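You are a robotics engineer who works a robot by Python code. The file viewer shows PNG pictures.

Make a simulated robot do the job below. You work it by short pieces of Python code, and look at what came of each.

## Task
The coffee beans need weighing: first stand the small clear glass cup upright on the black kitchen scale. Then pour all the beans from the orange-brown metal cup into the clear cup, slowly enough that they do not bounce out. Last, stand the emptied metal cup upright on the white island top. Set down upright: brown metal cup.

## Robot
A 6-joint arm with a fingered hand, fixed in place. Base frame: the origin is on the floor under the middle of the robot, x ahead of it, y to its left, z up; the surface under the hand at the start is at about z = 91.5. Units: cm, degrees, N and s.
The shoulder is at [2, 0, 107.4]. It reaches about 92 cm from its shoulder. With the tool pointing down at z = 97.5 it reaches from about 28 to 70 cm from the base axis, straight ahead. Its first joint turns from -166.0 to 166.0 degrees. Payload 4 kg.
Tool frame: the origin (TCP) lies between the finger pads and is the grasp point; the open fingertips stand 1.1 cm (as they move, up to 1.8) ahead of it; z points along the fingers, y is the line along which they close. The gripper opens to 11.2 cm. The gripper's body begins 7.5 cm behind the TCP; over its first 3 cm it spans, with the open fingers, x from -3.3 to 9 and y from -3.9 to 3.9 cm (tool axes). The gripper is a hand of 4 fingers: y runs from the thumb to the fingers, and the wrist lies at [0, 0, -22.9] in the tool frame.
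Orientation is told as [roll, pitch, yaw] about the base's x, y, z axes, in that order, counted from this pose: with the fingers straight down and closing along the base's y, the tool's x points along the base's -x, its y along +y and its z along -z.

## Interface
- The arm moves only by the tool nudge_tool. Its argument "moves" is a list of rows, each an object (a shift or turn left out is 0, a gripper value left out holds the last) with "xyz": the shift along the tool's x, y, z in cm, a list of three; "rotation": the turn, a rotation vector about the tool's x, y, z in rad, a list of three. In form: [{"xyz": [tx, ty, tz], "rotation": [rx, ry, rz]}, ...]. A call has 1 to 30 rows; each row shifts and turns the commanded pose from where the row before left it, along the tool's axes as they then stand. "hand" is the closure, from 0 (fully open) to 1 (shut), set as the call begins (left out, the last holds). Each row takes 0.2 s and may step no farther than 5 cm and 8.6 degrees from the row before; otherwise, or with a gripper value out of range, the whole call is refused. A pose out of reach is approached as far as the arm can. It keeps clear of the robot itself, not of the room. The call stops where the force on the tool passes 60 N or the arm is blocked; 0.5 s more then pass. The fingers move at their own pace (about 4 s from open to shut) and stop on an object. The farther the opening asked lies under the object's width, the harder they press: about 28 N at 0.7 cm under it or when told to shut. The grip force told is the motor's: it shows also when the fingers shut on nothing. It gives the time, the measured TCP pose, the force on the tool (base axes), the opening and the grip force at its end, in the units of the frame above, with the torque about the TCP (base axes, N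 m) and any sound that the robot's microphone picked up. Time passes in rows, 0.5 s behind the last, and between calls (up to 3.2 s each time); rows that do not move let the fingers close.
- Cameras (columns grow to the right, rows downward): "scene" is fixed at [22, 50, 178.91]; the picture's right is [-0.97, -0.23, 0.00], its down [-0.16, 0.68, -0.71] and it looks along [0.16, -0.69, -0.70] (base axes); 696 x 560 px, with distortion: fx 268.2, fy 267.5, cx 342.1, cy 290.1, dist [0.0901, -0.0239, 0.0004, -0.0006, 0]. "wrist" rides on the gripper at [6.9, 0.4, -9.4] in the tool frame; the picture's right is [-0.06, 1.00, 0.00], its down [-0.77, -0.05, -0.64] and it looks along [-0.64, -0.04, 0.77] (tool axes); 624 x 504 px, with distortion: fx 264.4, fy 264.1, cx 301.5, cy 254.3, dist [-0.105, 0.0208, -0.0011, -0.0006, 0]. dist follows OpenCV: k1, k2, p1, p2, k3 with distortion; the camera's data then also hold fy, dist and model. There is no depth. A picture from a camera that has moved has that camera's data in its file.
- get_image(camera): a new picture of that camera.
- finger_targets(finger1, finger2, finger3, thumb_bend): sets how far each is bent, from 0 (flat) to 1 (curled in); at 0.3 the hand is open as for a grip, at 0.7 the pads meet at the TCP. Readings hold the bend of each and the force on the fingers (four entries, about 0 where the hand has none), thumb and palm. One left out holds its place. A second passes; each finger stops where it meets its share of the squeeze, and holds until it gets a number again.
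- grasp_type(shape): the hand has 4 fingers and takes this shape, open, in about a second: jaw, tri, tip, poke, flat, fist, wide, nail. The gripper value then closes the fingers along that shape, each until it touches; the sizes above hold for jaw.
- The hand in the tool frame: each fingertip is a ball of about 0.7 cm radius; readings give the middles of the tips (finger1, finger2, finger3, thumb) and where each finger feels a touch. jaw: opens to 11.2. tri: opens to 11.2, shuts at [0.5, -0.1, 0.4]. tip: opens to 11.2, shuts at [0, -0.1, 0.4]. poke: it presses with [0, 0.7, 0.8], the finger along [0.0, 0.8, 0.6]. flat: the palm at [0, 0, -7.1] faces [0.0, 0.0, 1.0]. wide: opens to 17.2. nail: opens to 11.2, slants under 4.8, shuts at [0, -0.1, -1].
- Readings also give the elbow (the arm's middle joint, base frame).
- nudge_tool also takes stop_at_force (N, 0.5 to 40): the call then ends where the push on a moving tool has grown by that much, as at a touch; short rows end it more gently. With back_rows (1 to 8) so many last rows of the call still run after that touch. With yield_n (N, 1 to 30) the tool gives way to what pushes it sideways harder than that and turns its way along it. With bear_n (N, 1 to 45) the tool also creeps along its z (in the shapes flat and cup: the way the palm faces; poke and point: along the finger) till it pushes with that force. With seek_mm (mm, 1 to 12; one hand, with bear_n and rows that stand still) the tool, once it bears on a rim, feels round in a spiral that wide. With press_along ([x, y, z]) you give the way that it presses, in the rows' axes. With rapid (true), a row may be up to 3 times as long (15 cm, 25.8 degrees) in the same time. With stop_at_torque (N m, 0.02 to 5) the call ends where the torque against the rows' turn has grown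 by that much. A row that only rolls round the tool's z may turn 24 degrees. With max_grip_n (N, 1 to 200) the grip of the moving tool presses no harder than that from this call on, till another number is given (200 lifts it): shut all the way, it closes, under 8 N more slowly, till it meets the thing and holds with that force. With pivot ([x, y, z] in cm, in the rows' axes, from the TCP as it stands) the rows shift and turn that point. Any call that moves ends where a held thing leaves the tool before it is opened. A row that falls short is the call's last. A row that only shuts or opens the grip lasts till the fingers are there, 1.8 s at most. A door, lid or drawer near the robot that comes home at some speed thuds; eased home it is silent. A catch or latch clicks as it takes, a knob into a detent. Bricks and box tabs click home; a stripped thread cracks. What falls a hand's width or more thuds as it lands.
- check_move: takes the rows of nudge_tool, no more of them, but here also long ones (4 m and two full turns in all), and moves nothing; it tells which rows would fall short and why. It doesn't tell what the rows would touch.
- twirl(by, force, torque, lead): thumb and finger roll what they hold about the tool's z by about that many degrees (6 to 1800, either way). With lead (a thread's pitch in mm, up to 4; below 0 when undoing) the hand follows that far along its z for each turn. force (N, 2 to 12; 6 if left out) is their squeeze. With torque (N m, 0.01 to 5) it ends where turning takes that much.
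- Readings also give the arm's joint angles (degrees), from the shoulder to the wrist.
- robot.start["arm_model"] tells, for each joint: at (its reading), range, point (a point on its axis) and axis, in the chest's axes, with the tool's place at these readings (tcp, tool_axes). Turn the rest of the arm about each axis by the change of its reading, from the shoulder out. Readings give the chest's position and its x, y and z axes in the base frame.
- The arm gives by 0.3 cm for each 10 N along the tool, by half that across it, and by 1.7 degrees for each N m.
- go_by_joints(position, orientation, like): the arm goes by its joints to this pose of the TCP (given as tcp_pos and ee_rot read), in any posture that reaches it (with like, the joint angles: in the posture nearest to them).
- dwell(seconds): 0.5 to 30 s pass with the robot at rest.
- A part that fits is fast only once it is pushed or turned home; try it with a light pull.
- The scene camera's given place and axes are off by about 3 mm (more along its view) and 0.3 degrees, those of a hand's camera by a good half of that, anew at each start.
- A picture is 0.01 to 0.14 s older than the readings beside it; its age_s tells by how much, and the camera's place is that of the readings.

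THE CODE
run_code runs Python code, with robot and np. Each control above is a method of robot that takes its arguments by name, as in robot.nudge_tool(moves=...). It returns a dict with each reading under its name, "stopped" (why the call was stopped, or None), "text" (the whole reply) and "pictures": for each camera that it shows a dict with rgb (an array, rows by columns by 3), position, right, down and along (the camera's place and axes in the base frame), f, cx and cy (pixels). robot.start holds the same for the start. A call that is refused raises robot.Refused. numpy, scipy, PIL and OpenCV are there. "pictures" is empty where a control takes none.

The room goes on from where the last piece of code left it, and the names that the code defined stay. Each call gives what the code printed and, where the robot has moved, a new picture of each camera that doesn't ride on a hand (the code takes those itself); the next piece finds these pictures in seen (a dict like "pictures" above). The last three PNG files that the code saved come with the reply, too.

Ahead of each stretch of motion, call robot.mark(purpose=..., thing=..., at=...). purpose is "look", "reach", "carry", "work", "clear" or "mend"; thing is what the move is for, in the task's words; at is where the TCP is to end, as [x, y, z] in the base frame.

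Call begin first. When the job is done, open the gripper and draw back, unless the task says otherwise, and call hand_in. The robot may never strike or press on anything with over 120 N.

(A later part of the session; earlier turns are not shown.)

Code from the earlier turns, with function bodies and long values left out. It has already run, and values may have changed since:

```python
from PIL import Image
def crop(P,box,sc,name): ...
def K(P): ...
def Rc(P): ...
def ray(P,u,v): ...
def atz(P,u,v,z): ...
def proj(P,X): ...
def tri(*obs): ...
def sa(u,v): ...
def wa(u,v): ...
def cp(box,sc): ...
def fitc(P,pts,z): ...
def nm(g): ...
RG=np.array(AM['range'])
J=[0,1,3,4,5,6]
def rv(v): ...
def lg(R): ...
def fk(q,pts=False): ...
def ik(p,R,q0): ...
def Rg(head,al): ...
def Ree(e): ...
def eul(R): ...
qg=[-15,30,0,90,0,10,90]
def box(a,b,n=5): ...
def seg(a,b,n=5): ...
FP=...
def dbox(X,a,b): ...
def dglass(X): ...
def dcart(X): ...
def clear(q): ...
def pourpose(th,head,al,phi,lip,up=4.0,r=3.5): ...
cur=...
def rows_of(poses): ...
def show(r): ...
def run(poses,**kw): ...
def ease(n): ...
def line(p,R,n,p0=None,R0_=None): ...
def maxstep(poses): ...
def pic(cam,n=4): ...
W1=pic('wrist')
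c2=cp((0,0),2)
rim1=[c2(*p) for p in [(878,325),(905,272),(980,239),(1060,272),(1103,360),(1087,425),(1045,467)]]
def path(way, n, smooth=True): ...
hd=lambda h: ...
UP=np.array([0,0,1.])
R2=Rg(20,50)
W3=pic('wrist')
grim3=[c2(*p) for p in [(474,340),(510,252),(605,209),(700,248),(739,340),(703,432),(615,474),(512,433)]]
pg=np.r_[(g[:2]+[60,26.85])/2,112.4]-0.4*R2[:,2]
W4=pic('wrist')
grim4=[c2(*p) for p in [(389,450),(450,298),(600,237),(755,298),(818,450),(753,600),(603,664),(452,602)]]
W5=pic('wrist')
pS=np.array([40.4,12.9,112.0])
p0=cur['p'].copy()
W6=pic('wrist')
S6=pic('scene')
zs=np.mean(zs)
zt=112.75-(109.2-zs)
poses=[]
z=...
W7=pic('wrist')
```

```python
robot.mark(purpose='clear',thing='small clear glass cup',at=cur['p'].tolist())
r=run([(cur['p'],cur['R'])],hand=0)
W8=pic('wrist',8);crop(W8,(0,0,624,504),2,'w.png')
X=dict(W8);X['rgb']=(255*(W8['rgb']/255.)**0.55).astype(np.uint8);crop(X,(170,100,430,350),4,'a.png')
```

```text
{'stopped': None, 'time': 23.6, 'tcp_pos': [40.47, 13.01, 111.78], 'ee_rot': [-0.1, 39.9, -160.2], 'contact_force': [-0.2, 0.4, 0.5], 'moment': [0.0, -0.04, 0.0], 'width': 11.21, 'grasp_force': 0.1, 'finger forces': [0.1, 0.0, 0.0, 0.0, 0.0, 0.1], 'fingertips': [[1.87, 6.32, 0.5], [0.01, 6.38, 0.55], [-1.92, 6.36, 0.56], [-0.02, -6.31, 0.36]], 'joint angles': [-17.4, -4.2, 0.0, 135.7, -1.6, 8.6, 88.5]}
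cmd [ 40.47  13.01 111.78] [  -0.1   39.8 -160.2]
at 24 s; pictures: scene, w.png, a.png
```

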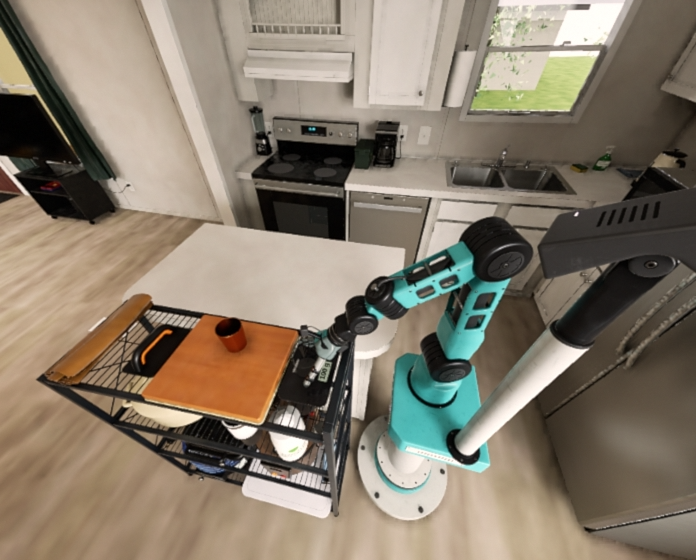

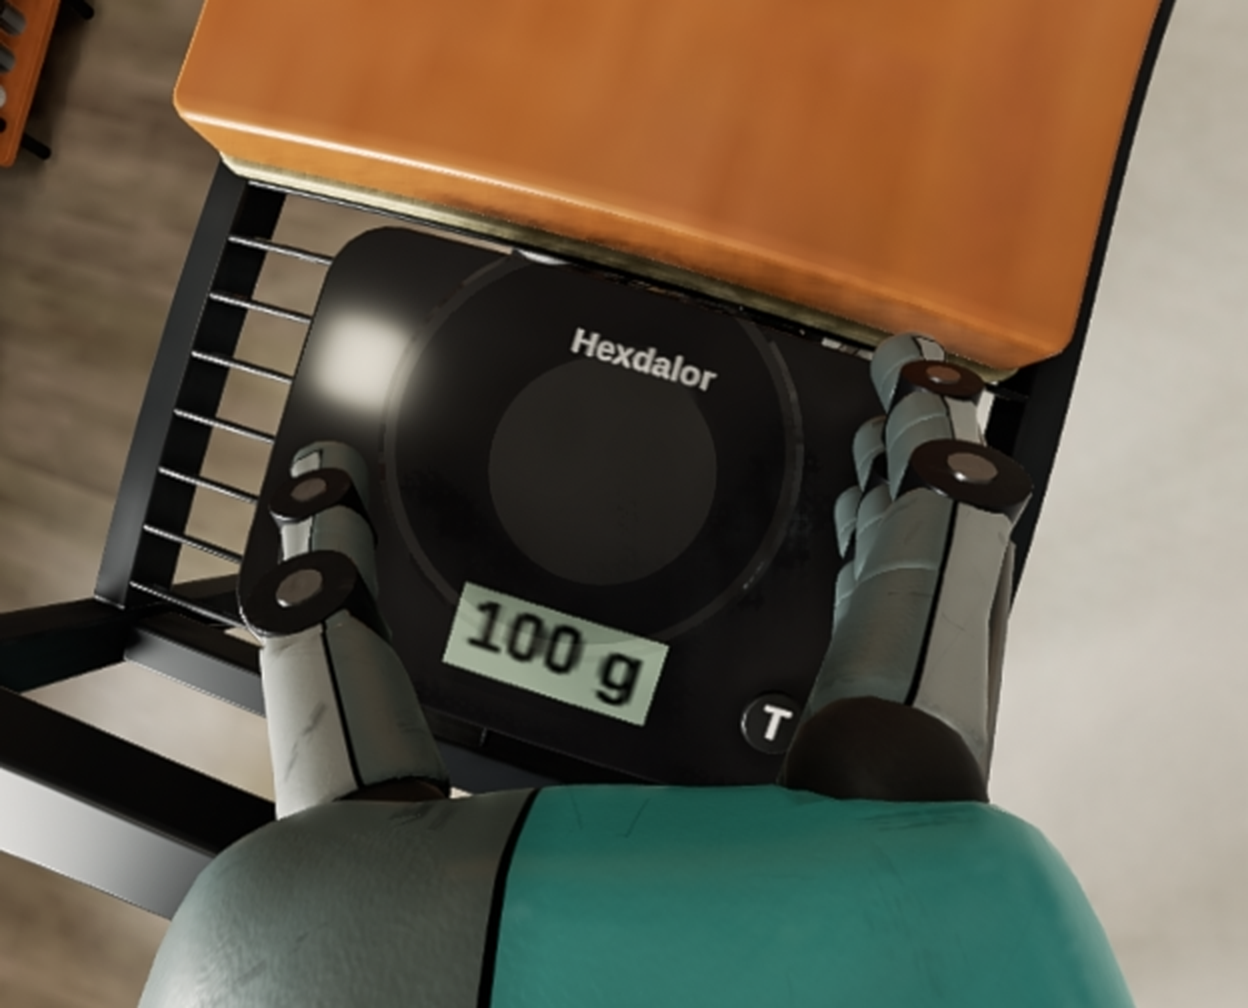

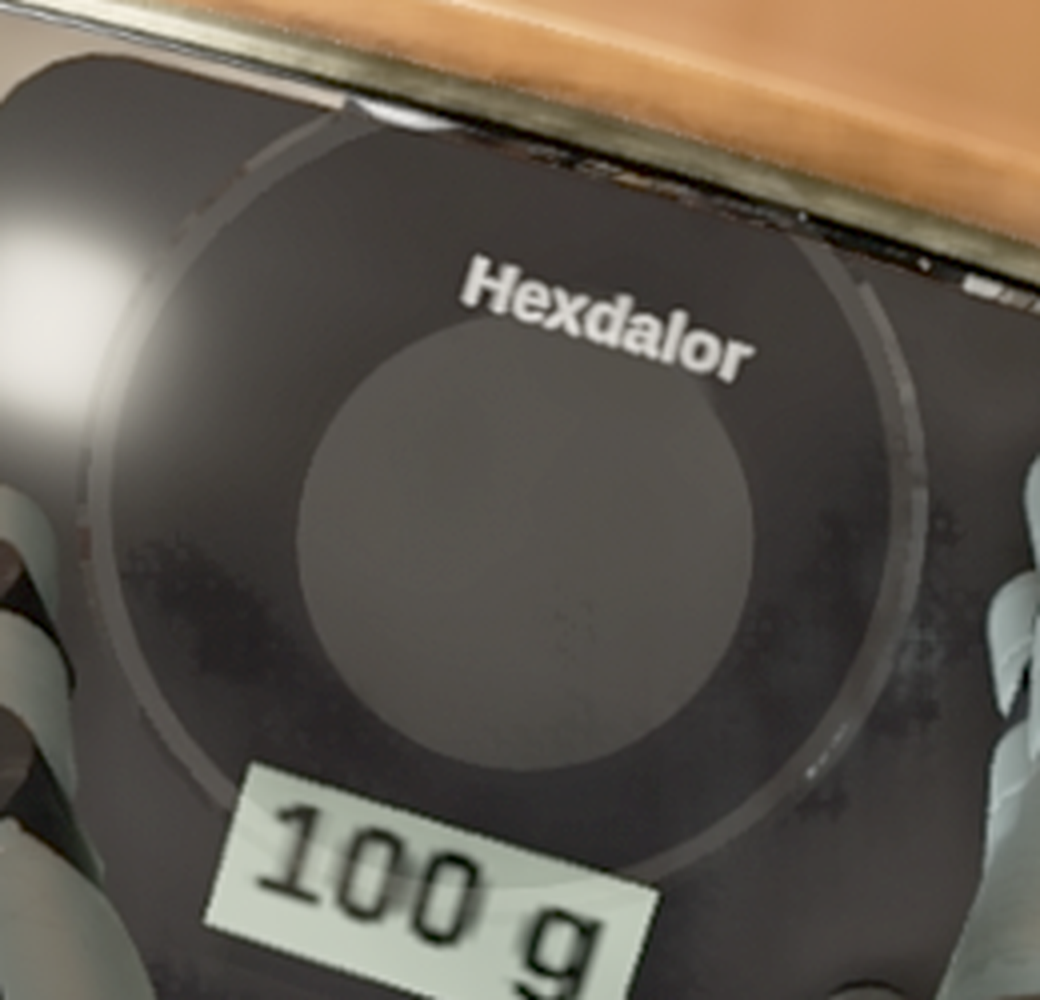

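```python
c4=cp((170,100),4)
grim8=[c4(*p) for p in [(87,500),(160,260),(330,110),(870,285),(927,490),(840,755),(660,880),(230,808),(120,660)]]
print(fitc(W8,grim8,114.65)); G=fitc(W8,grim8,114.65)[0][:2];GTOP=114.7;GR=3.6
rim3=[c2(*p) for p in [(1240,235),(1190,272),(1160,320),(1150,375),(1160,435),(1195,487),(1240,517)]]
for z in (117.5,118,118.5): print(z,fitc(W1,rim1,z),fitc(W3,rim3,z))
HP=np.vstack([box([-3.3,-3.9,-12],[3.3,3.9,-7.1]),box([3,-1.6,-12.5],[9.3,2.2,-8]),box([-4,-4,-20],[4,4,-11]),box([-6.5,-2,-15],[-3,2,-10.5])])
def dcart(X): return np.minimum(np.minimum(dbox(X,[28.5,-1.2,0],[31,32,114.5]),dbox(X,[29,-1.2,0],[95,32,109.5])),X[:,2]-91.5)
M=np.array([63.5,10.5,114.0])
for al in (12,16):
  for h in (35,45,55):
    for b in (0,9):
        R=Rg(h,al);q,e=ik(M-b*R[:,2],R,qg);print(al,h,b,q.round(),round(e,2),clear(q))
sched=[(0,6,7),(30,4.5,5),(60,2.6,2.8),(80,1.6,1.3),(95,1.3,.9),(115,1,.7),(135,.7,.7)]
for al in (12,16):
 for phi in (0,15,25):
  for h0,h1,h2 in [(70,95,105),(75,100,120),(75,105,105)]:
    q=np.array([20,10,0,120,-50,0,50.]);C=[];Qs=[];E=0
    for th,b,dz in sched:
        head=np.interp(th,[0,70,135],[h0,h1,h2])
        q,e=ik(*pourpose(th,head,al,phi,np.r_[G,GTOP+dz]-hd(head+phi)*b),q);E=max(E,e);C.append(clear(q));Qs.append(q)
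    Qs=np.array(Qs);m=np.minimum(Qs-RG[:,0],RG[:,1]-Qs)[:,J].min()
    print(al,phi,(h0,h1,h2),round(E,2),np.min(C,0).round(1),round(m),'J5',Qs[:,4].round(),'J6',Qs[:,5].round())
```

```text
(array([40.58, 13.27,  3.57]), np.float64(0.04))
117.5 (array([63.72, 10.18,  3.74]), np.float64(0.04)) (array([63.92,  9.68,  3.8 ]), np.float64(0.06))
118 (array([63.47, 10.47,  3.62]), np.float64(0.04)) (array([63.59, 10.3 ,  3.64]), np.float64(0.06))
118.5 (array([63.23, 10.77,  3.5 ]), np.float64(0.03)) (array([63.27, 10.92,  3.49]), np.float64(0.05))
12 35 0 [ 11.  32.   0. 112. -51. -25.  50.] 0.0 [ 7.86 10.83  0.33  1.43  3.32]
12 35 9 [ 22.  25.   0. 125. -61. -20.  40.] 0.0 [7.92 7.39 2.2  3.3  5.14]
12 45 0 [ 15.  36.   0. 104. -61. -14.  47.] 0.0 [10.57 11.72  0.33  1.43  4.13]
12 45 9 [ 26.  31.   0. 114. -69.  -8.  39.] 0.0 [10.83  9.06  2.57  3.3   9.19]
12 55 0 [ 18.  41.   0.  94. -69.  -4.  47.] 0.0 [12.77 12.62  0.33  1.43  5.38]
12 55 9 [ 28.  37.   0. 100. -77.   3.  43.] 0.0 [13.71 11.02  4.46  3.3  11.75]
16 35 0 [ 10.  30.   0. 110. -47. -20.  55.] 0.0 [ 7.87 10.97  1.15  1.4   4.84]
16 35 9 [ 21.  22.   0. 122. -56. -16.  46.] 0.0 [7.96 7.73 3.63 3.88 6.56]
16 45 0 [ 14.  34.   0. 103. -57. -10.  50.] 0.0 [10.57 11.83  1.15  1.4   5.47]
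16 45 9 [ 25.  28.   0. 112. -65.  -4.  44.] 0.0 [10.84  9.28  3.89  3.88 10.6 ]
16 55 0 [ 17.  40.   0.  93. -66.   0.  50.] 0.0 [12.77 12.67  1.15  1.4   6.51]
16 55 9 [ 28.  35.   0.  98. -74.   7.  47.] 0.0 [13.77 11.16  5.38  3.88 12.86]
12 0 (70, 95, 105) 5.13 [ 5.8  1.1  1.1  2.2 10.6] 0 J5 [-84. -79. -55.   8.  68.  84.  84.] J6 [26. 46. 68. 76. 73. 58. 44.]
12 0 (75, 100, 120) 2.79 [ 6.8  2.3  1.2  2.2 10.9] 0 J5 [-84. -83. -60.   9.  61.  84.  84.] J6 [27. 48. 70. 76. 71. 55. 39.]
12 0 (75, 105, 105) 5.13 [ 5.8  1.1  1.2  2.2 10.9] 0 J5 [-84. -84. -65.   9.  63.  84.  84.] J6 [27. 49. 72. 76. 72. 57. 44.]
12 15 (70, 95, 105) 1.94 [ 7.2  3.   2.5  3.5 11.1] 0 J5 [-84. -76. -45.  -1.  31.  60.  78.] J6 [24. 42. 57. 58. 54. 43. 31.]
12 15 (75, 100, 120) 2.94 [ 7.2  3.   2.3  3.9 11.3] 0 J5 [-84. -81. -48.  -5.  24.  50.  66.] J6 [25. 44. 59. 59. 52. 37. 21.]
12 15 (75, 105, 105) 2.94 [ 7.2  3.   2.9  3.9 11.3] 0 J5 [-84. -83. -52.  -6.  26.  57.  78.] J6 [25. 45. 61. 59. 53. 41. 31.]
12 25 (70, 95, 105) 1.93 [ 6.9  2.4  1.9  4.5 11.2] 0 J5 [-84. -76. -46. -12.  14.  42.  63.] J6 [22. 39. 49. 46. 40. 28. 15.]
12 25 (75, 100, 120) 2.91 [ 6.9  2.3  1.9  4.2 11.5] 0 J5 [-84. -80. -49. -17.   5.  29.  48.] J6 [24. 41. 51. 47. 39. 23.  4.]
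12 25 (75, 105, 105) 2.91 [ 6.9  2.3  1.9  4.2 11.5] 0 J5 [-84. -82. -53. -19.   8.  39.  63.] J6 [24. 42. 52. 47. 39. 26. 15.]
16 0 (70, 95, 105) 5.8 [ 5.1  0.9  1.8  2.6 11.3] 0 J5 [-84. -76. -46.  25.  78.  84.  84.] J6 [28. 48. 71. 76. 71. 55. 42.]
16 0 (75, 100, 120) 2.54 [ 6.1  2.1  1.9  2.6 11.3] 0 J5 [-84. -80. -50.  25.  69.  84.  84.] J6 [29. 50. 72. 76. 68. 52. 36.]
16 0 (75, 105, 105) 5.8 [ 5.1  0.9  1.9  2.6 11.3] 0 J5 [-84. -83. -53.  25.  71.  84.  84.] J6 [29. 51. 73. 75. 69. 54. 42.]
16 15 (70, 95, 105) 1.01 [ 6.7  3.   2.5  3.9 10.9] 0 J5 [-84. -73. -36.   8.  38.  64.  81.] J6 [26. 44. 59. 58. 52. 40. 29.]
16 15 (75, 100, 120) 2.04 [ 6.7  3.   1.6  4.2 11.5] 0 J5 [-84. -77. -40.   4.  31.  54.  69.] J6 [27. 46. 60. 57. 50. 35. 19.]
16 15 (75, 105, 105) 2.04 [ 6.7  3.   2.5  4.2 10.9] 0 J5 [-84. -79. -43.   3.  33.  62.  81.] J6 [27. 47. 61. 57. 50. 39. 29.]
16 25 (70, 95, 105) 1.0 [ 6.4  2.5  1.3  4.8 11. ] 0 J5 [-84. -72. -38.  -4.  21.  48.  67.] J6 [24. 41. 49. 45. 38. 25. 13.]
16 25 (75, 100, 120) 2.02 [ 6.4  2.5  1.1  4.5 11.5] 0 J5 [-84. -76. -42.  -9.  12.  34.  54.] J6 [26. 43. 51. 45. 37. 20.  1.]
16 25 (75, 105, 105) 2.02 [ 6.4  2.5  1.3  4.5 11. ] 0 J5 [-84. -78. -45. -11.  15.  44.  67.] J6 [26. 44. 52. 46. 37. 24. 13.]
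at 24 s; pictures: none, as the robot has not moved
```

```python
q=np.array([20,10,0,120,-50,0,50.])
for th,b,dz in sched:
    head=np.interp(th,[0,70,135],[60,100,112]);q,e=ik(*pourpose(th,head,20,20,np.r_[G,GTOP+dz]-hd(head+20)*b),q);print(th,q.round(),round(e,2),clear(q))
FPc=FP.copy();FPo=np.vstack([np.vstack([seg([x,s*6.4,.5],[x,s*6,-3]),seg([x,s*6,-3],[x,s*3.2,-8])]) for x,s in [(1.9,1),(0,1),(-1.9,1),(0,-1)]])
def sim(poses,k=1):
    q=cur['q'];C=[];E=0;D=0
    for i,(a,B) in enumerate(poses):
        q2,e=ik(a,B,q);D=max(D,np.abs(q2-q).max());q=q2;E=max(E,e);C.append(clear(q))
        if k and i%k==0: print(a,q[J].round(),C[-1].round(1))
    print('step',np.round(maxstep(poses),2),'err',round(E,2),'dq',round(D,1),'clear',np.min(C,0));return E,np.min(C)
FP=FPo
M=np.array([63.5,10.5,114.0]);R3=Rg(40,20);pm=M-0.3*R3[:,2];pre=pm-8*R3[:,2]
p0=cur['p'].copy()
poses=path([(p0+4.5*UP-1.2*hd(20),R2),(p0+8*UP-0.3*hd(20)+[0,-1,0],Rg(21,48)),([48,6.5,121],Rg(31,34)),(pre,R3)],22)
E,C=sim(poses,2);t=robot.check_move(moves=rows_of(poses))['text'];print(t)
if E<.1 and C>-0.5 and 'every row' in t:
    robot.mark(purpose='reach',thing='orange-brown metal cup',at=pm.tolist())
    r=run(poses)
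    W9=pic('wrist');crop(W9,(0,0,624,504),2,'w.png')
```

```text
0 [ 44.  15.   0. 134. -79.  22.  27.] 0.0 [13.16  4.16  2.61  3.8  11.43]
30 [ 29.  11.   0. 110. -66.  43.  32.] 0.0 [12.77  4.22  7.94  6.07 16.99]
60 [  6.   6.   0. 103. -30.  55.   6.] 0.0 [10.67  3.51 12.08  5.93 20.5 ]
80 [-15.   1.   0. 107.   7.  50. -18.] 0.0 [ 9.08  2.82 10.61  5.99 19.61]
95 [-30.   1.   0. 111.  31.  41. -28.] 0.0 [ 8.18  2.84  8.14  6.74 18.38]
115 [-48.   3.   0. 118.  55.  27. -32.] 0.0 [ 6.82  3.17  4.49  7.87 14.8 ]
135 [-61.   9.   0. 128.  72.  14. -25.] 0.0 [ 6.09  3.74  1.02  7.06 10.08]
[ 40.38  13.   111.97] [-17.  -4. 135.  -2.   9.  88.] [ 3.   1.4  1.4 -0.1  9.2]
[ 39.81  12.92 113.35] [-18.  -7. 134.  -1.  12.  89.] [ 4.3  1.7  2.3  1.2 10.6]
[ 39.35  12.66 115.81] [-17.  -9. 132.  -2.  18.  89.] [ 6.6  1.8  4.6  3.7 13.1]
[ 39.92  12.1  119.36] [-14. -11. 127.  -4.  23.  87.] [ 9.1  3.7  8.   7.2 16.2]
[ 41.72  10.57 120.38] [ -6. -10. 126. -13.  20.  82.] [ 9.2  4.3  8.7  8.2 16.1]
[ 44.91   8.   120.86] [  8.  -6. 125. -27.  14.  73.] [ 8.7  4.9  8.2  8.6 14.8]
[ 48.29   6.44 120.99] [ 16.   0. 123. -38.   8.  66.] [ 8.5  5.2  8.9  8.6 13.3]
[ 51.33   5.94 120.33] [ 19.   7. 121. -45.   3.  61.] [ 8.1  5.8  9.4  7.9 11.8]
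[ 54.06   5.63 119.03] [ 20.  14. 118. -50.  -1.  56.] [ 8.1  6.6  8.   6.6 10.5]
[ 56.17   5.51 117.74] [ 21.  19. 116. -54.  -4.  52.] [ 8.7  7.3  6.1  5.3 10. ]
[ 57.36   5.49 116.95] [ 21.  23. 114. -56.  -5.  50.] [ 9.4  7.9  5.   4.5 10. ]
step [2.15 3.77] err 0.0 dq 7.3 clear [ 2.99  1.39  1.37 -0.14  9.15]
every row is in reach
fingertips at the last pose, as now bent (base frame): [[62.4, 1.3, 118.4], [61.9, 0.9, 116.6], [61.4, 0.5, 114.8], [53.7, 10.5, 116.6]]
{'stopped': None, 'time': 28.3, 'tcp_pos': [57.51, 5.64, 116.8], 'ee_rot': [0.7, 70.0, -139.2], 'contact_force': [-1.2, 0.0, -0.3], 'moment': [0.04, 0.01, 0.0], 'width': 11.21, 'grasp_force': 0.1, 'finger forces': [0.0, 0.0, 0.0, 0.1, 0.0, 0.0], 'fingertips': [[1.87, 6.32, 0.5], [0.01, 6.38, 0.55], [-1.92, 6.36, 0.56], [-0.07, -6.37, 0.31]], 'joint angles': [21.4, 22.9, 0.0, 114.5, -56.2, -5.7, 49.1]}
cmd [ 57.53   5.49 116.84] [   0.   70. -140.]
at 28 s; pictures: scene, w.png
```

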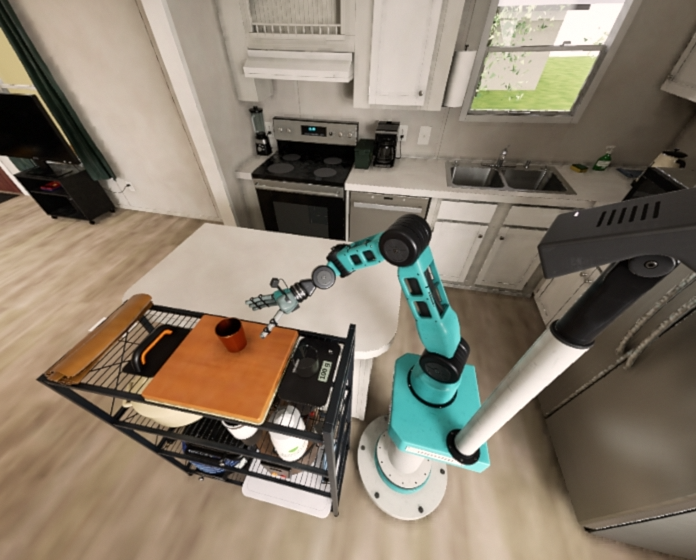

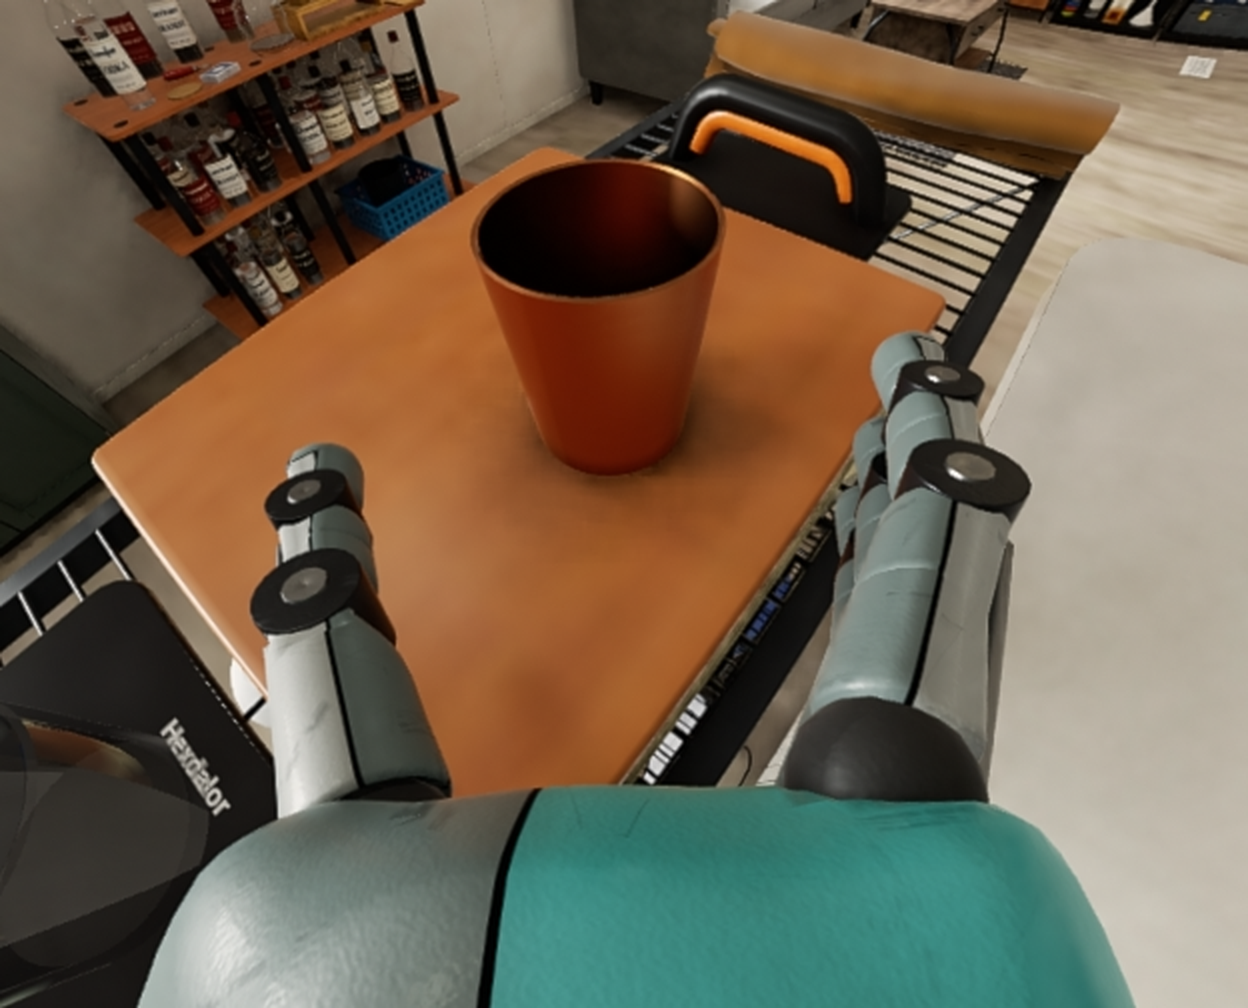

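```python
rim9=[c2(*p) for p in [(471,237),(490,198),(545,167),(610,157),(680,170),(718,195),(727,222),(700,270),(650,295),(590,304),(530,295),(488,272)]]
bot9=[c2(*p) for p in [(555,455),(580,470),(612,475),(648,467),(675,447)]]
for z in (117.7,118,118.3): print(z,fitc(W9,rim9,z),fitc(W1,rim1,z),fitc(W3,rim3,z))
for z in (109,109.3,109.6): print(z,fitc(W9,bot9,z))
m=fitc(W9,rim9,118.05)[0]; assert np.linalg.norm(m[:2]-M[:2])<0.7
M=np.r_[m[:2],114.0];pm=M-0.35*R3[:,2]
robot.mark(purpose='reach',thing='orange-brown metal cup',at=pm.tolist())
r=run(line(pm,R3,10))
W10=pic('wrist');crop(W10,(0,0,624,504),2,'w.png')
```

```text
117.7 (array([64.11, 11.01,  3.84]), np.float64(0.06)) (array([63.62, 10.3 ,  3.69]), np.float64(0.04)) (array([63.79,  9.93,  3.74]), np.float64(0.06))
118 (array([63.72, 10.67,  3.71]), np.float64(0.06)) (array([63.47, 10.47,  3.62]), np.float64(0.04)) (array([63.59, 10.3 ,  3.64]), np.float64(0.06))
118.3 (array([63.34, 10.33,  3.58]), np.float64(0.06)) (array([63.33, 10.65,  3.54]), np.float64(0.03)) (array([63.4 , 10.67,  3.55]), np.float64(0.05))
109 (array([64.01, 10.86,  3.17]), np.float64(0.0))
109.3 (array([63.82, 10.69,  3.12]), np.float64(0.0))
109.6 (array([63.63, 10.52,  3.06]), np.float64(0.0))
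{'stopped': None, 'time': 30.8, 'tcp_pos': [63.38, 10.48, 114.1], 'ee_rot': [0.7, 69.9, -139.2], 'contact_force': [-0.2, 0.2, -0.1], 'moment': [0.01, -0.01, 0.01], 'width': 11.21, 'grasp_force': 0.1, 'finger forces': [0.1, 0.0, 0.1, 0.0, 0.0, 0.0], 'fingertips': [[1.87, 6.32, 0.5], [0.01, 6.38, 0.55], [-1.92, 6.36, 0.56], [-0.07, -6.37, 0.31]], 'joint angles': [11.8, 30.4, 0.0, 105.4, -48.8, -10.2, 54.8]}
cmd [ 63.4   10.4  114.12] [   0.   70. -140.]
at 31 s; pictures: scene, w.png
```

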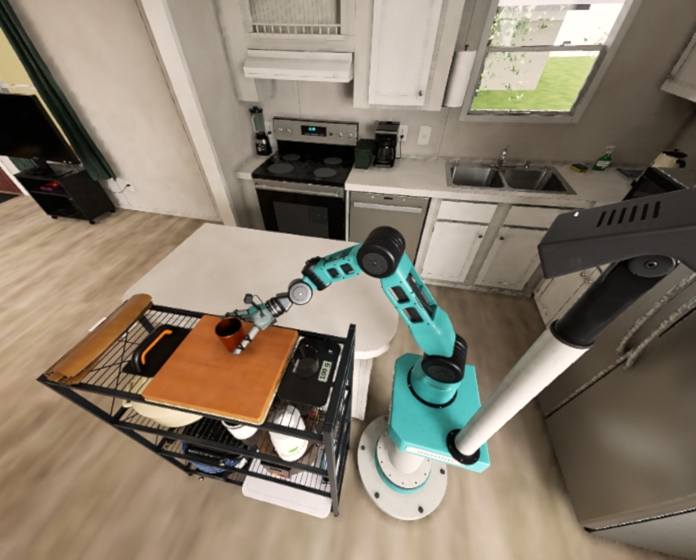

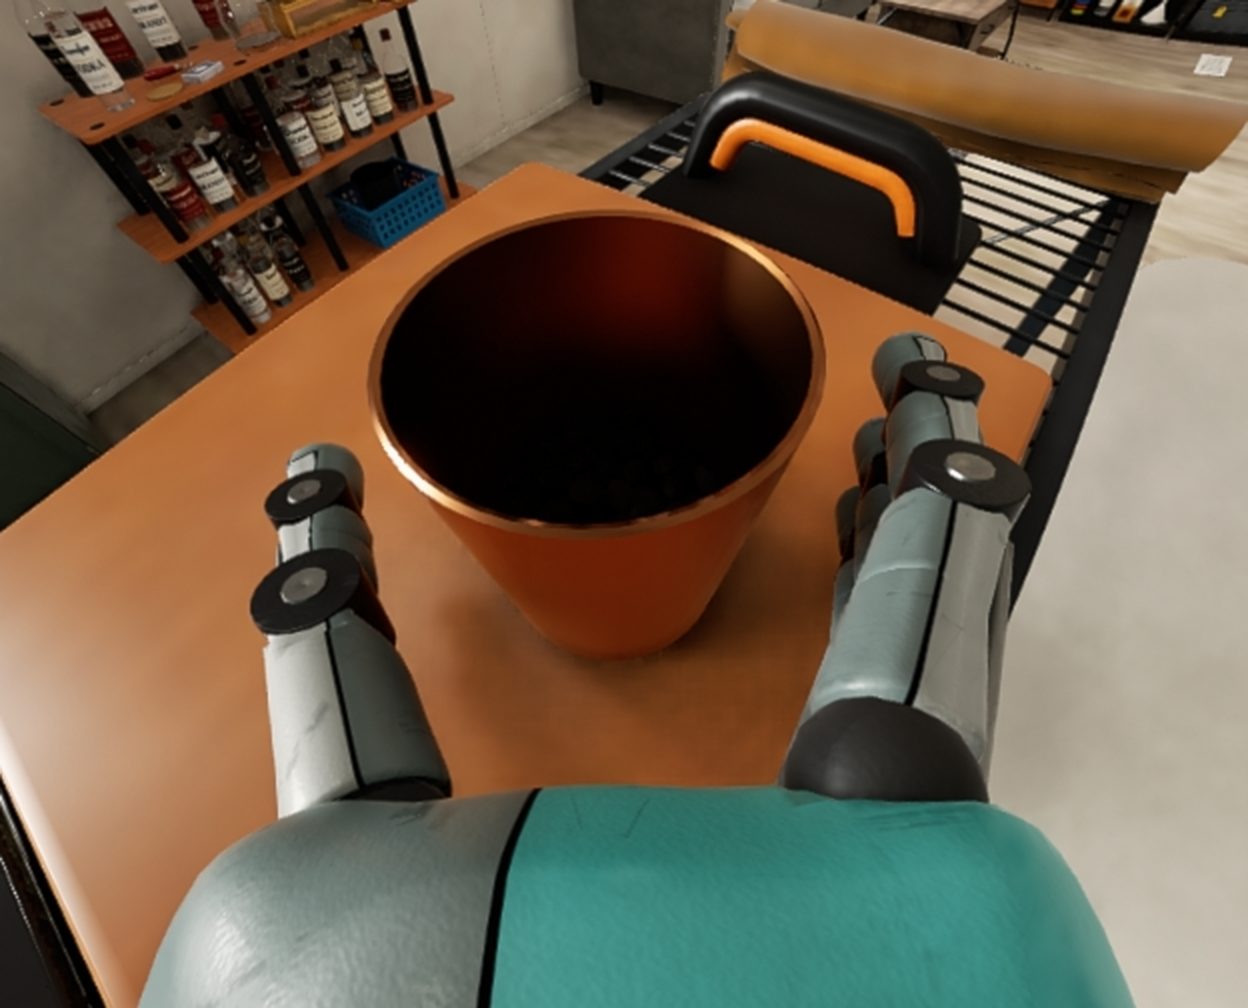

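```python
rim10=[c2(*p) for p in [(367,385),(395,305),(480,237),(610,209),(720,228),(795,285),(826,355),(800,442),(720,508),(590,536),(480,518),(400,468)]]
for z in (118,118.15,118.3): print(z,fitc(W10,rim10,z),fitc(W9,rim9,z))
robot.mark(purpose='reach',thing='orange-brown metal cup',at=pm.tolist())
r=run([(cur['p'],cur['R'])]*3,hand=1,max_grip_n=14)
W11=pic('wrist',12);crop(W11,(0,0,624,504),2,'w.png')
def gam(P,g): X=dict(P);X['rgb']=(255*(P['rgb']/255.)**g).astype(np.uint8);return X
crop(gam(W11,.35),(170,90,430,290),4,'a.png')
```

```text
118 (array([63.59, 10.54,  3.72]), np.float64(0.05)) (array([63.72, 10.67,  3.71]), np.float64(0.06))
118.15 (array([63.47, 10.42,  3.63]), np.float64(0.05)) (array([63.53, 10.5 ,  3.65]), np.float64(0.06))
118.3 (array([63.34, 10.31,  3.54]), np.float64(0.04)) (array([63.34, 10.33,  3.58]), np.float64(0.06))
{'stopped': None, 'time': 34.0, 'tcp_pos': [63.41, 10.31, 114.1], 'ee_rot': [0.8, 70.0, -139.1], 'contact_force': [-0.6, -0.6, 0.5], 'moment': [0.0, -0.01, 0.0], 'width': 5.85, 'grasp_force': 14.1, 'finger forces': [3.8, 5.1, 5.1, 0.0, 14.3, 0.0], 'fingertips': [[1.93, 3.5, 0.58], [-0.06, 3.39, 0.42], [-1.84, 3.29, 0.46], [-0.01, -4.04, 0.32]], 'joint angles': [11.9, 30.4, 0.0, 105.4, -48.8, -10.2, 54.7]}
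touch: [[1.86, 3.07, 0.31], [-0.01, 3.03, 0.33], [-1.92, 2.81, 0.46], [0.0, -3.48, 0.22]]
cmd [ 63.4   10.4  114.12] [   0.   70. -140.]
at 34 s; pictures: scene, w.png, a.png
```

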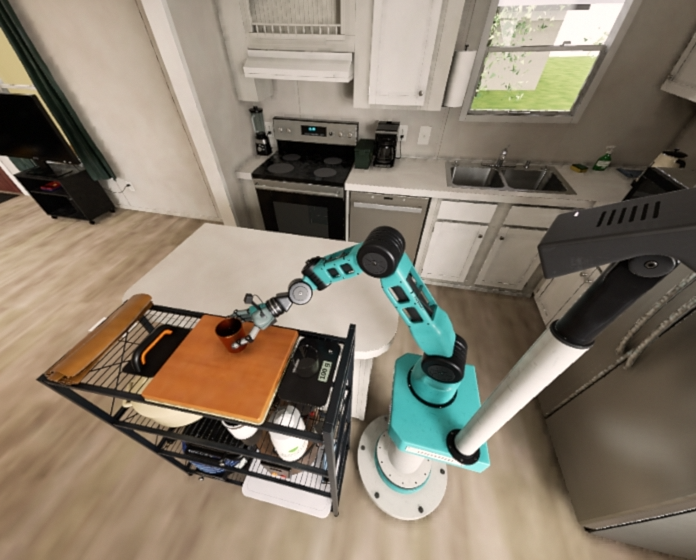

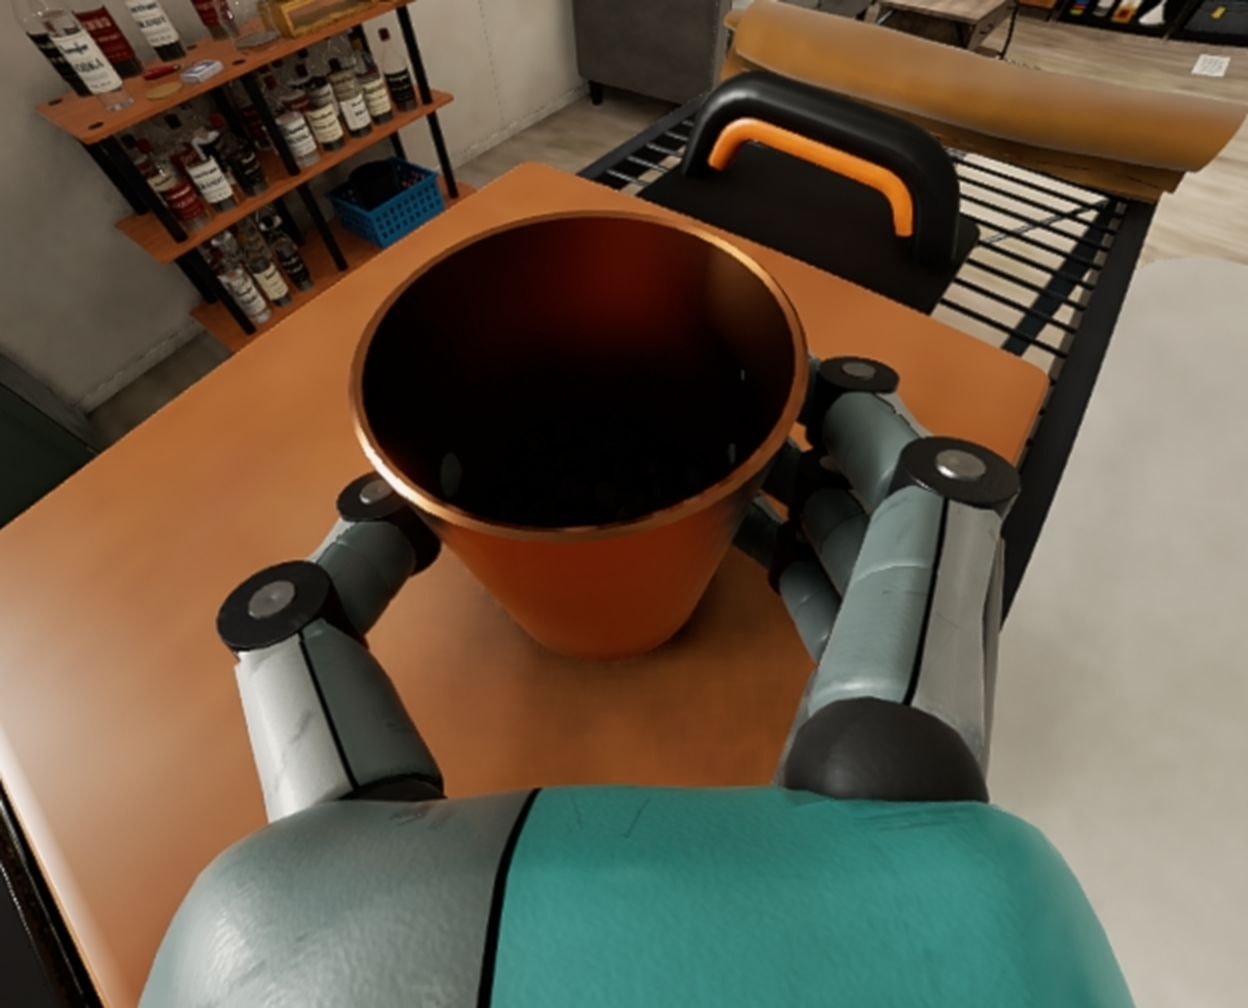

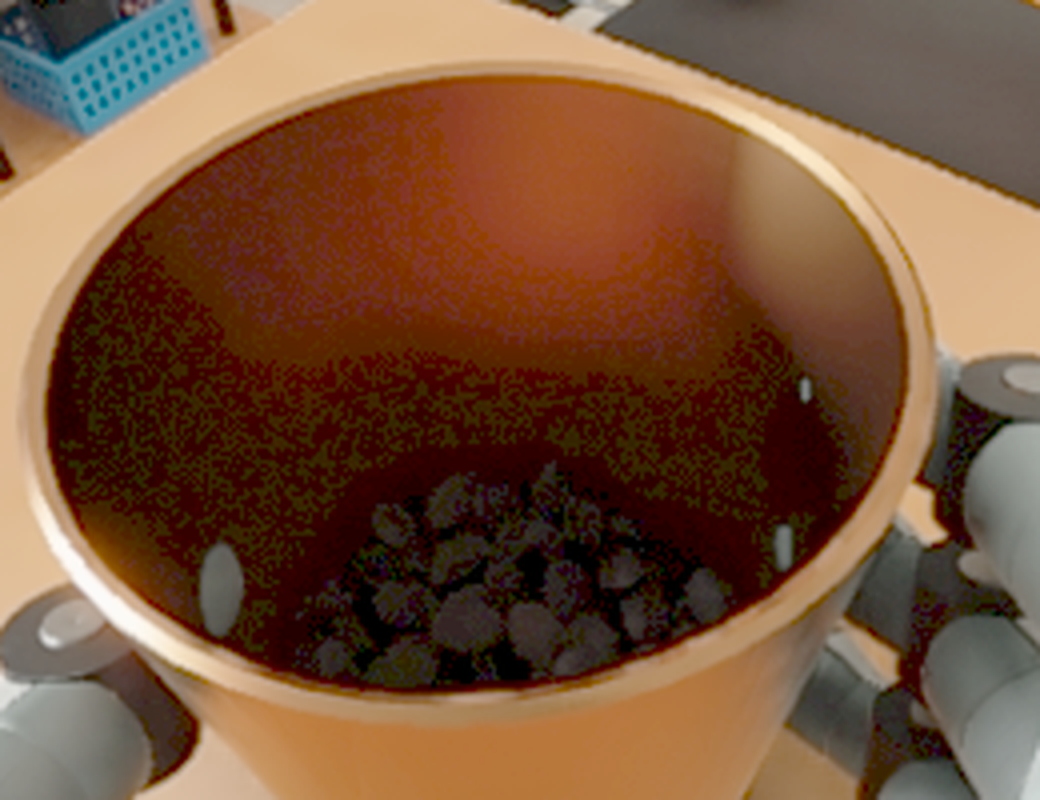

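```python
c4=cp((170,90),4)
rim11=[c4(*p) for p in [(18,420),(70,260),(250,115),(520,60),(720,92),(870,200),(938,360),(890,515),(740,650),(470,722),(260,685),(90,585)]]
m=fitc(W11,rim11,118.2);print(m);m=m[0]
pt=np.array(r['tcp_pos']);Rt=Ree(r['ee_rot'])
Ct=Rt.T@(np.r_[m[:2],118.2]-pt);RC=m[2];HC=8.7;print(Ct)
Ut=R3.T@UP
def pour(th,head,b,dz,phi=20,lat=0):
    pd=hd(head+phi);Q=rv(np.cross(UP,pd)*np.radians(th));R=Q@Rg(head,20)
    lip=np.r_[G,GTOP+dz]-pd*b+np.cross(UP,pd)*lat
    return lip-Q@(pd*RC)-R@Ct,R
e1=np.array([0,1.,0]);e2=np.cross(Ut,e1)
def cuppts(): return np.array([Ct-Ut*h+(RC-0.065*h)*(np.cos(a)*e1+np.sin(a)*e2) for h in np.linspace(0,HC,25) for a in np.linspace(0,2*np.pi,48,endpoint=False)])
CP=cuppts();FP=FPc
def cupclear(p,R): X=CP@R.T+p;return np.array([dglass(X).min(),dcart(X).min()])
def ori(th,head,phi=20): return rv(np.cross(UP,hd(head+phi))*np.radians(th))@Rg(head,20)
p60,R60=pour(60,97,1.9,2.0);print(p60)
p0=cur['p'].copy()
poses=path([(p0+[-.3,0,3],R3),([56,8.5,120.3],ori(8,52)),([48,7,120.3],ori(35,78)),(p60,R60)],28)
E,C=sim(poses,3);cc=np.array([cupclear(*x) for x in poses]);print(cc.T);t=robot.check_move(moves=rows_of(poses))['text'];print(t)
if E<.1 and C>0.5 and cc[:,0].min()>.7 and 'every row' in t:
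    robot.mark(purpose='carry',thing='orange-brown metal cup',at=p60.tolist())
    r=run(poses)
    W12=pic('wrist',8);crop(gam(W12,.6),(0,0,624,504),2,'w.png');crop(pic('scene'),(240,270,380,410),8,'a.png')
```

```text
(array([63.24, 10.62,  3.63]), np.float64(0.05))
[ 3.88 -0.32 -1.34]
[ 44.17   6.84 117.95]
[ 63.4   10.4  114.29] [ 12.  30. 105. -49. -10.  55.] [ 9.3 11.5  2.3  1.7  6.8]
[ 63.23  10.4  116.53] [ 12.  28. 104. -48.  -8.  58.] [ 9.6 12.   4.5  3.9  9. ]
[ 61.45  10.   118.73] [ 13.  25. 103. -50.  -3.  59.] [ 9.9 11.7  7.   6.1 11.8]
[ 56.63   8.65 120.26] [ 18.  21. 103. -58.  11.  55.] [ 9.7  9.1  9.6  7.8 15. ]
[ 52.88   7.81 120.3 ] [ 21.  20. 100. -62.  24.  51.] [10.2  6.7 11.2  8.1 17.1]
[ 49.61   7.18 120.3 ] [ 20.  18.  95. -64.  39.  47.] [11.6  4.5 12.9  8.4 19.6]
[ 47.15   6.95 120.18] [ 17.  15.  93. -60.  50.  38.] [12.2  3.6 14.   8.  21.2]
[ 45.45   6.87 119.25] [ 12.  11.  97. -48.  54.  23.] [11.4  2.9 13.3  6.8 21. ]
[ 44.48   6.85 118.31] [  7.   8. 101. -36.  55.   9.] [10.4  2.8 12.5  5.7 20.5]
[ 44.17   6.84 117.95] [  5.   7. 103. -31.  55.   4.] [ 9.9  2.8 11.8  5.3 20.1]
step [1.86 5.59] err 0.0 dq 5.5 clear [9.34 2.76 2.27 1.66 6.8 ]
[[15.79 15.81 15.81 15.76 15.63 15.14 14.17 12.8  11.23  9.78  8.69  7.74
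   6.91  6.22  5.66  5.19  4.8   4.46  4.1   3.67  3.22  2.73  2.28  1.86
   1.53  1.26  1.1   1.05]
 [ 0.19  0.7   1.49  2.43  3.2   3.89  4.56  5.15  5.59  5.8   5.74  5.62
   5.5   5.38  5.29  5.22  5.18  5.17  5.07  4.86  4.59  4.3   4.02  3.78
   3.59  3.45  3.37  3.34]]
every row is in reach
fingertips at the last pose, as now bent (base frame): [[46.8, 9.6, 118.8], [47.3, 7.8, 118.5], [47.9, 6.1, 118.0], [40.6, 5.8, 116.4]]
{'stopped': None, 'time': 39.9, 'tcp_pos': [44.12, 6.8, 117.8], 'ee_rot': [17.6, 10.9, -69.6], 'contact_force': [-0.2, -1.0, -1.3], 'moment': [0.03, -0.02, -0.01], 'width': 5.85, 'grasp_force': 14.2, 'finger forces': [4.1, 5.0, 4.9, 0.0, 14.4, 0.0], 'fingertips': [[1.9, 3.52, 0.41], [-0.06, 3.39, 0.42], [-1.84, 3.29, 0.46], [-0.01, -4.04, 0.32]], 'joint angles': [5.4, 6.7, 0.0, 103.0, -30.7, 54.7, 3.5]}
touch: [[1.95, 3.07, 0.36], [-0.02, 2.98, 0.35], [-1.88, 2.8, 0.47], [0.03, -3.55, 0.25]]
cmd [ 44.17   6.84 117.95] [ 17.56  11.04 -69.85]
at 41 s; pictures: scene, w.png, a.png
```

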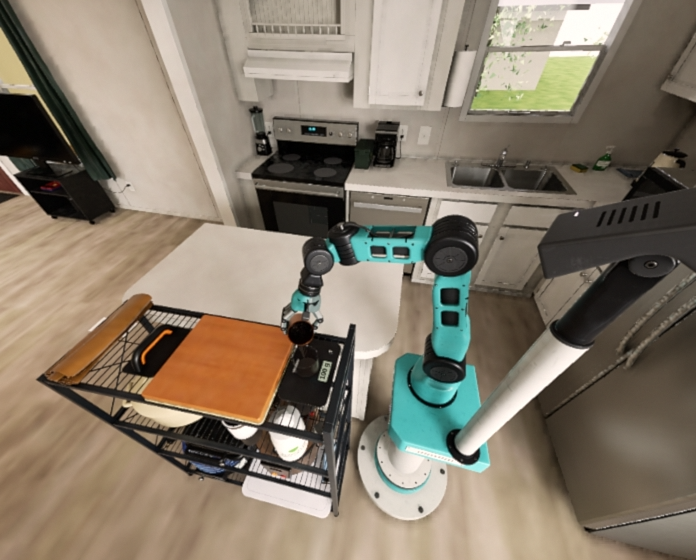

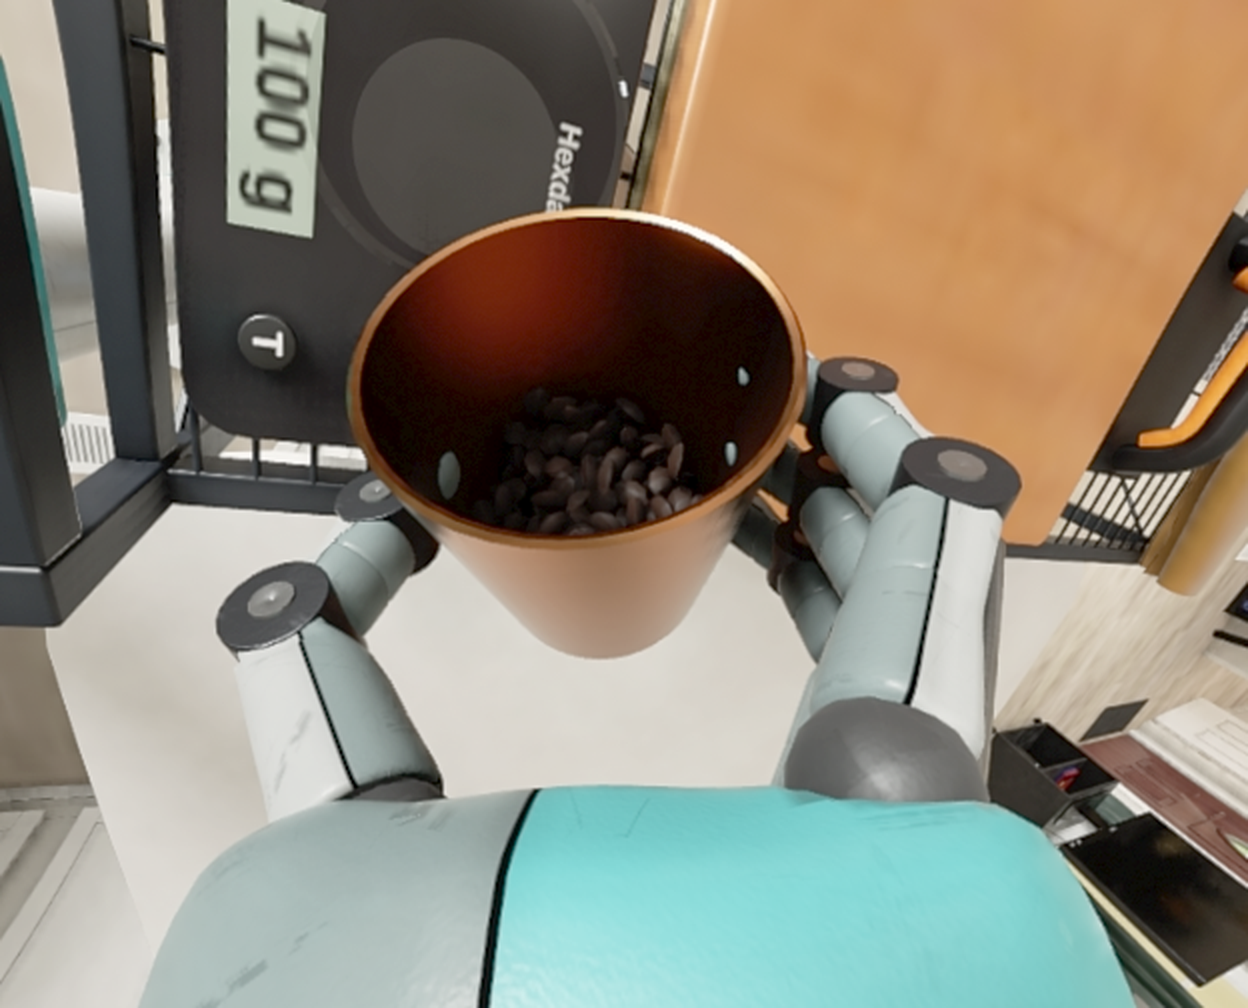

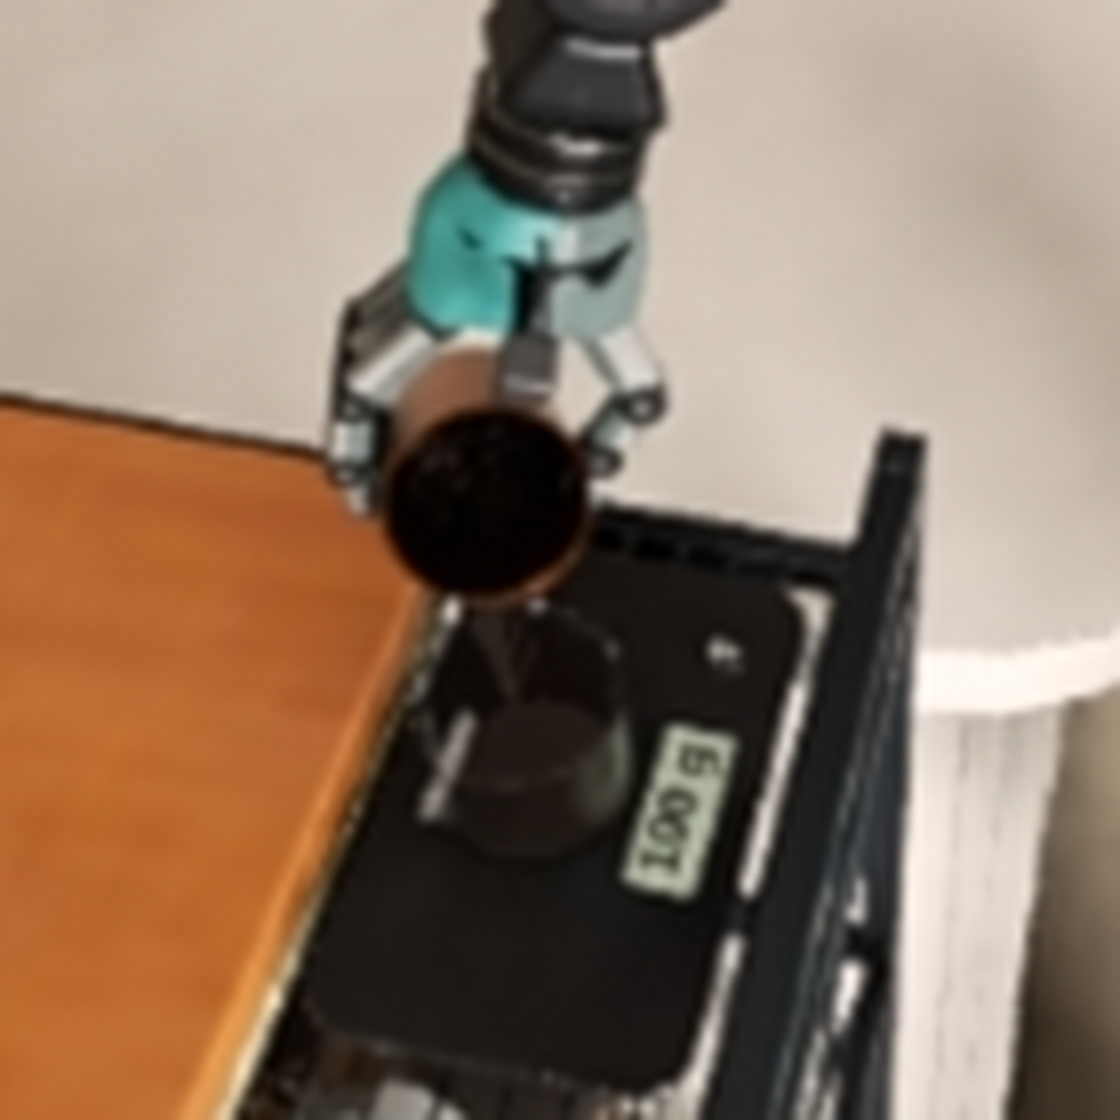

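```python
from PIL import ImageDraw
an=np.linspace(0,2*np.pi,60)
def overlay(P,box,sc,name,g=.6,dots=True):
    p=np.array(r['tcp_pos']);R=Ree(r['ee_rot'])
    im=Image.fromarray(gam(P,g)['rgb']).crop(box);im=im.resize((im.width*sc,im.height*sc),Image.LANCZOS);d=ImageDraw.Draw(im)
    rimw=CP[:48]@R.T+p;lip=rimw[np.argmin(rimw[:,2])]
    for X,col in [(np.c_[G[0]+GR*np.cos(an),G[1]+GR*np.sin(an),GTOP+0*an],'lime'),(rimw,'cyan'),(np.array([lip,[lip[0],lip[1],GTOP]]),'red')]:
        for u,v in proj(P,X):
            u=(u-box[0]+.5)*sc;v=(v-box[1]+.5)*sc
            if dots:d.ellipse([u-1.5,v-1.5,u+1.5,v+1.5],fill=col)
    im.save(name);return lip
print(overlay(W12,(100,0,420,290),4,'w.png'));overlay(pic('scene',8),(270,305,340,390),13,'a.png')
```

```text
[ 41.23  11.45 116.54]
at 41 s; pictures: w.png, a.png
```

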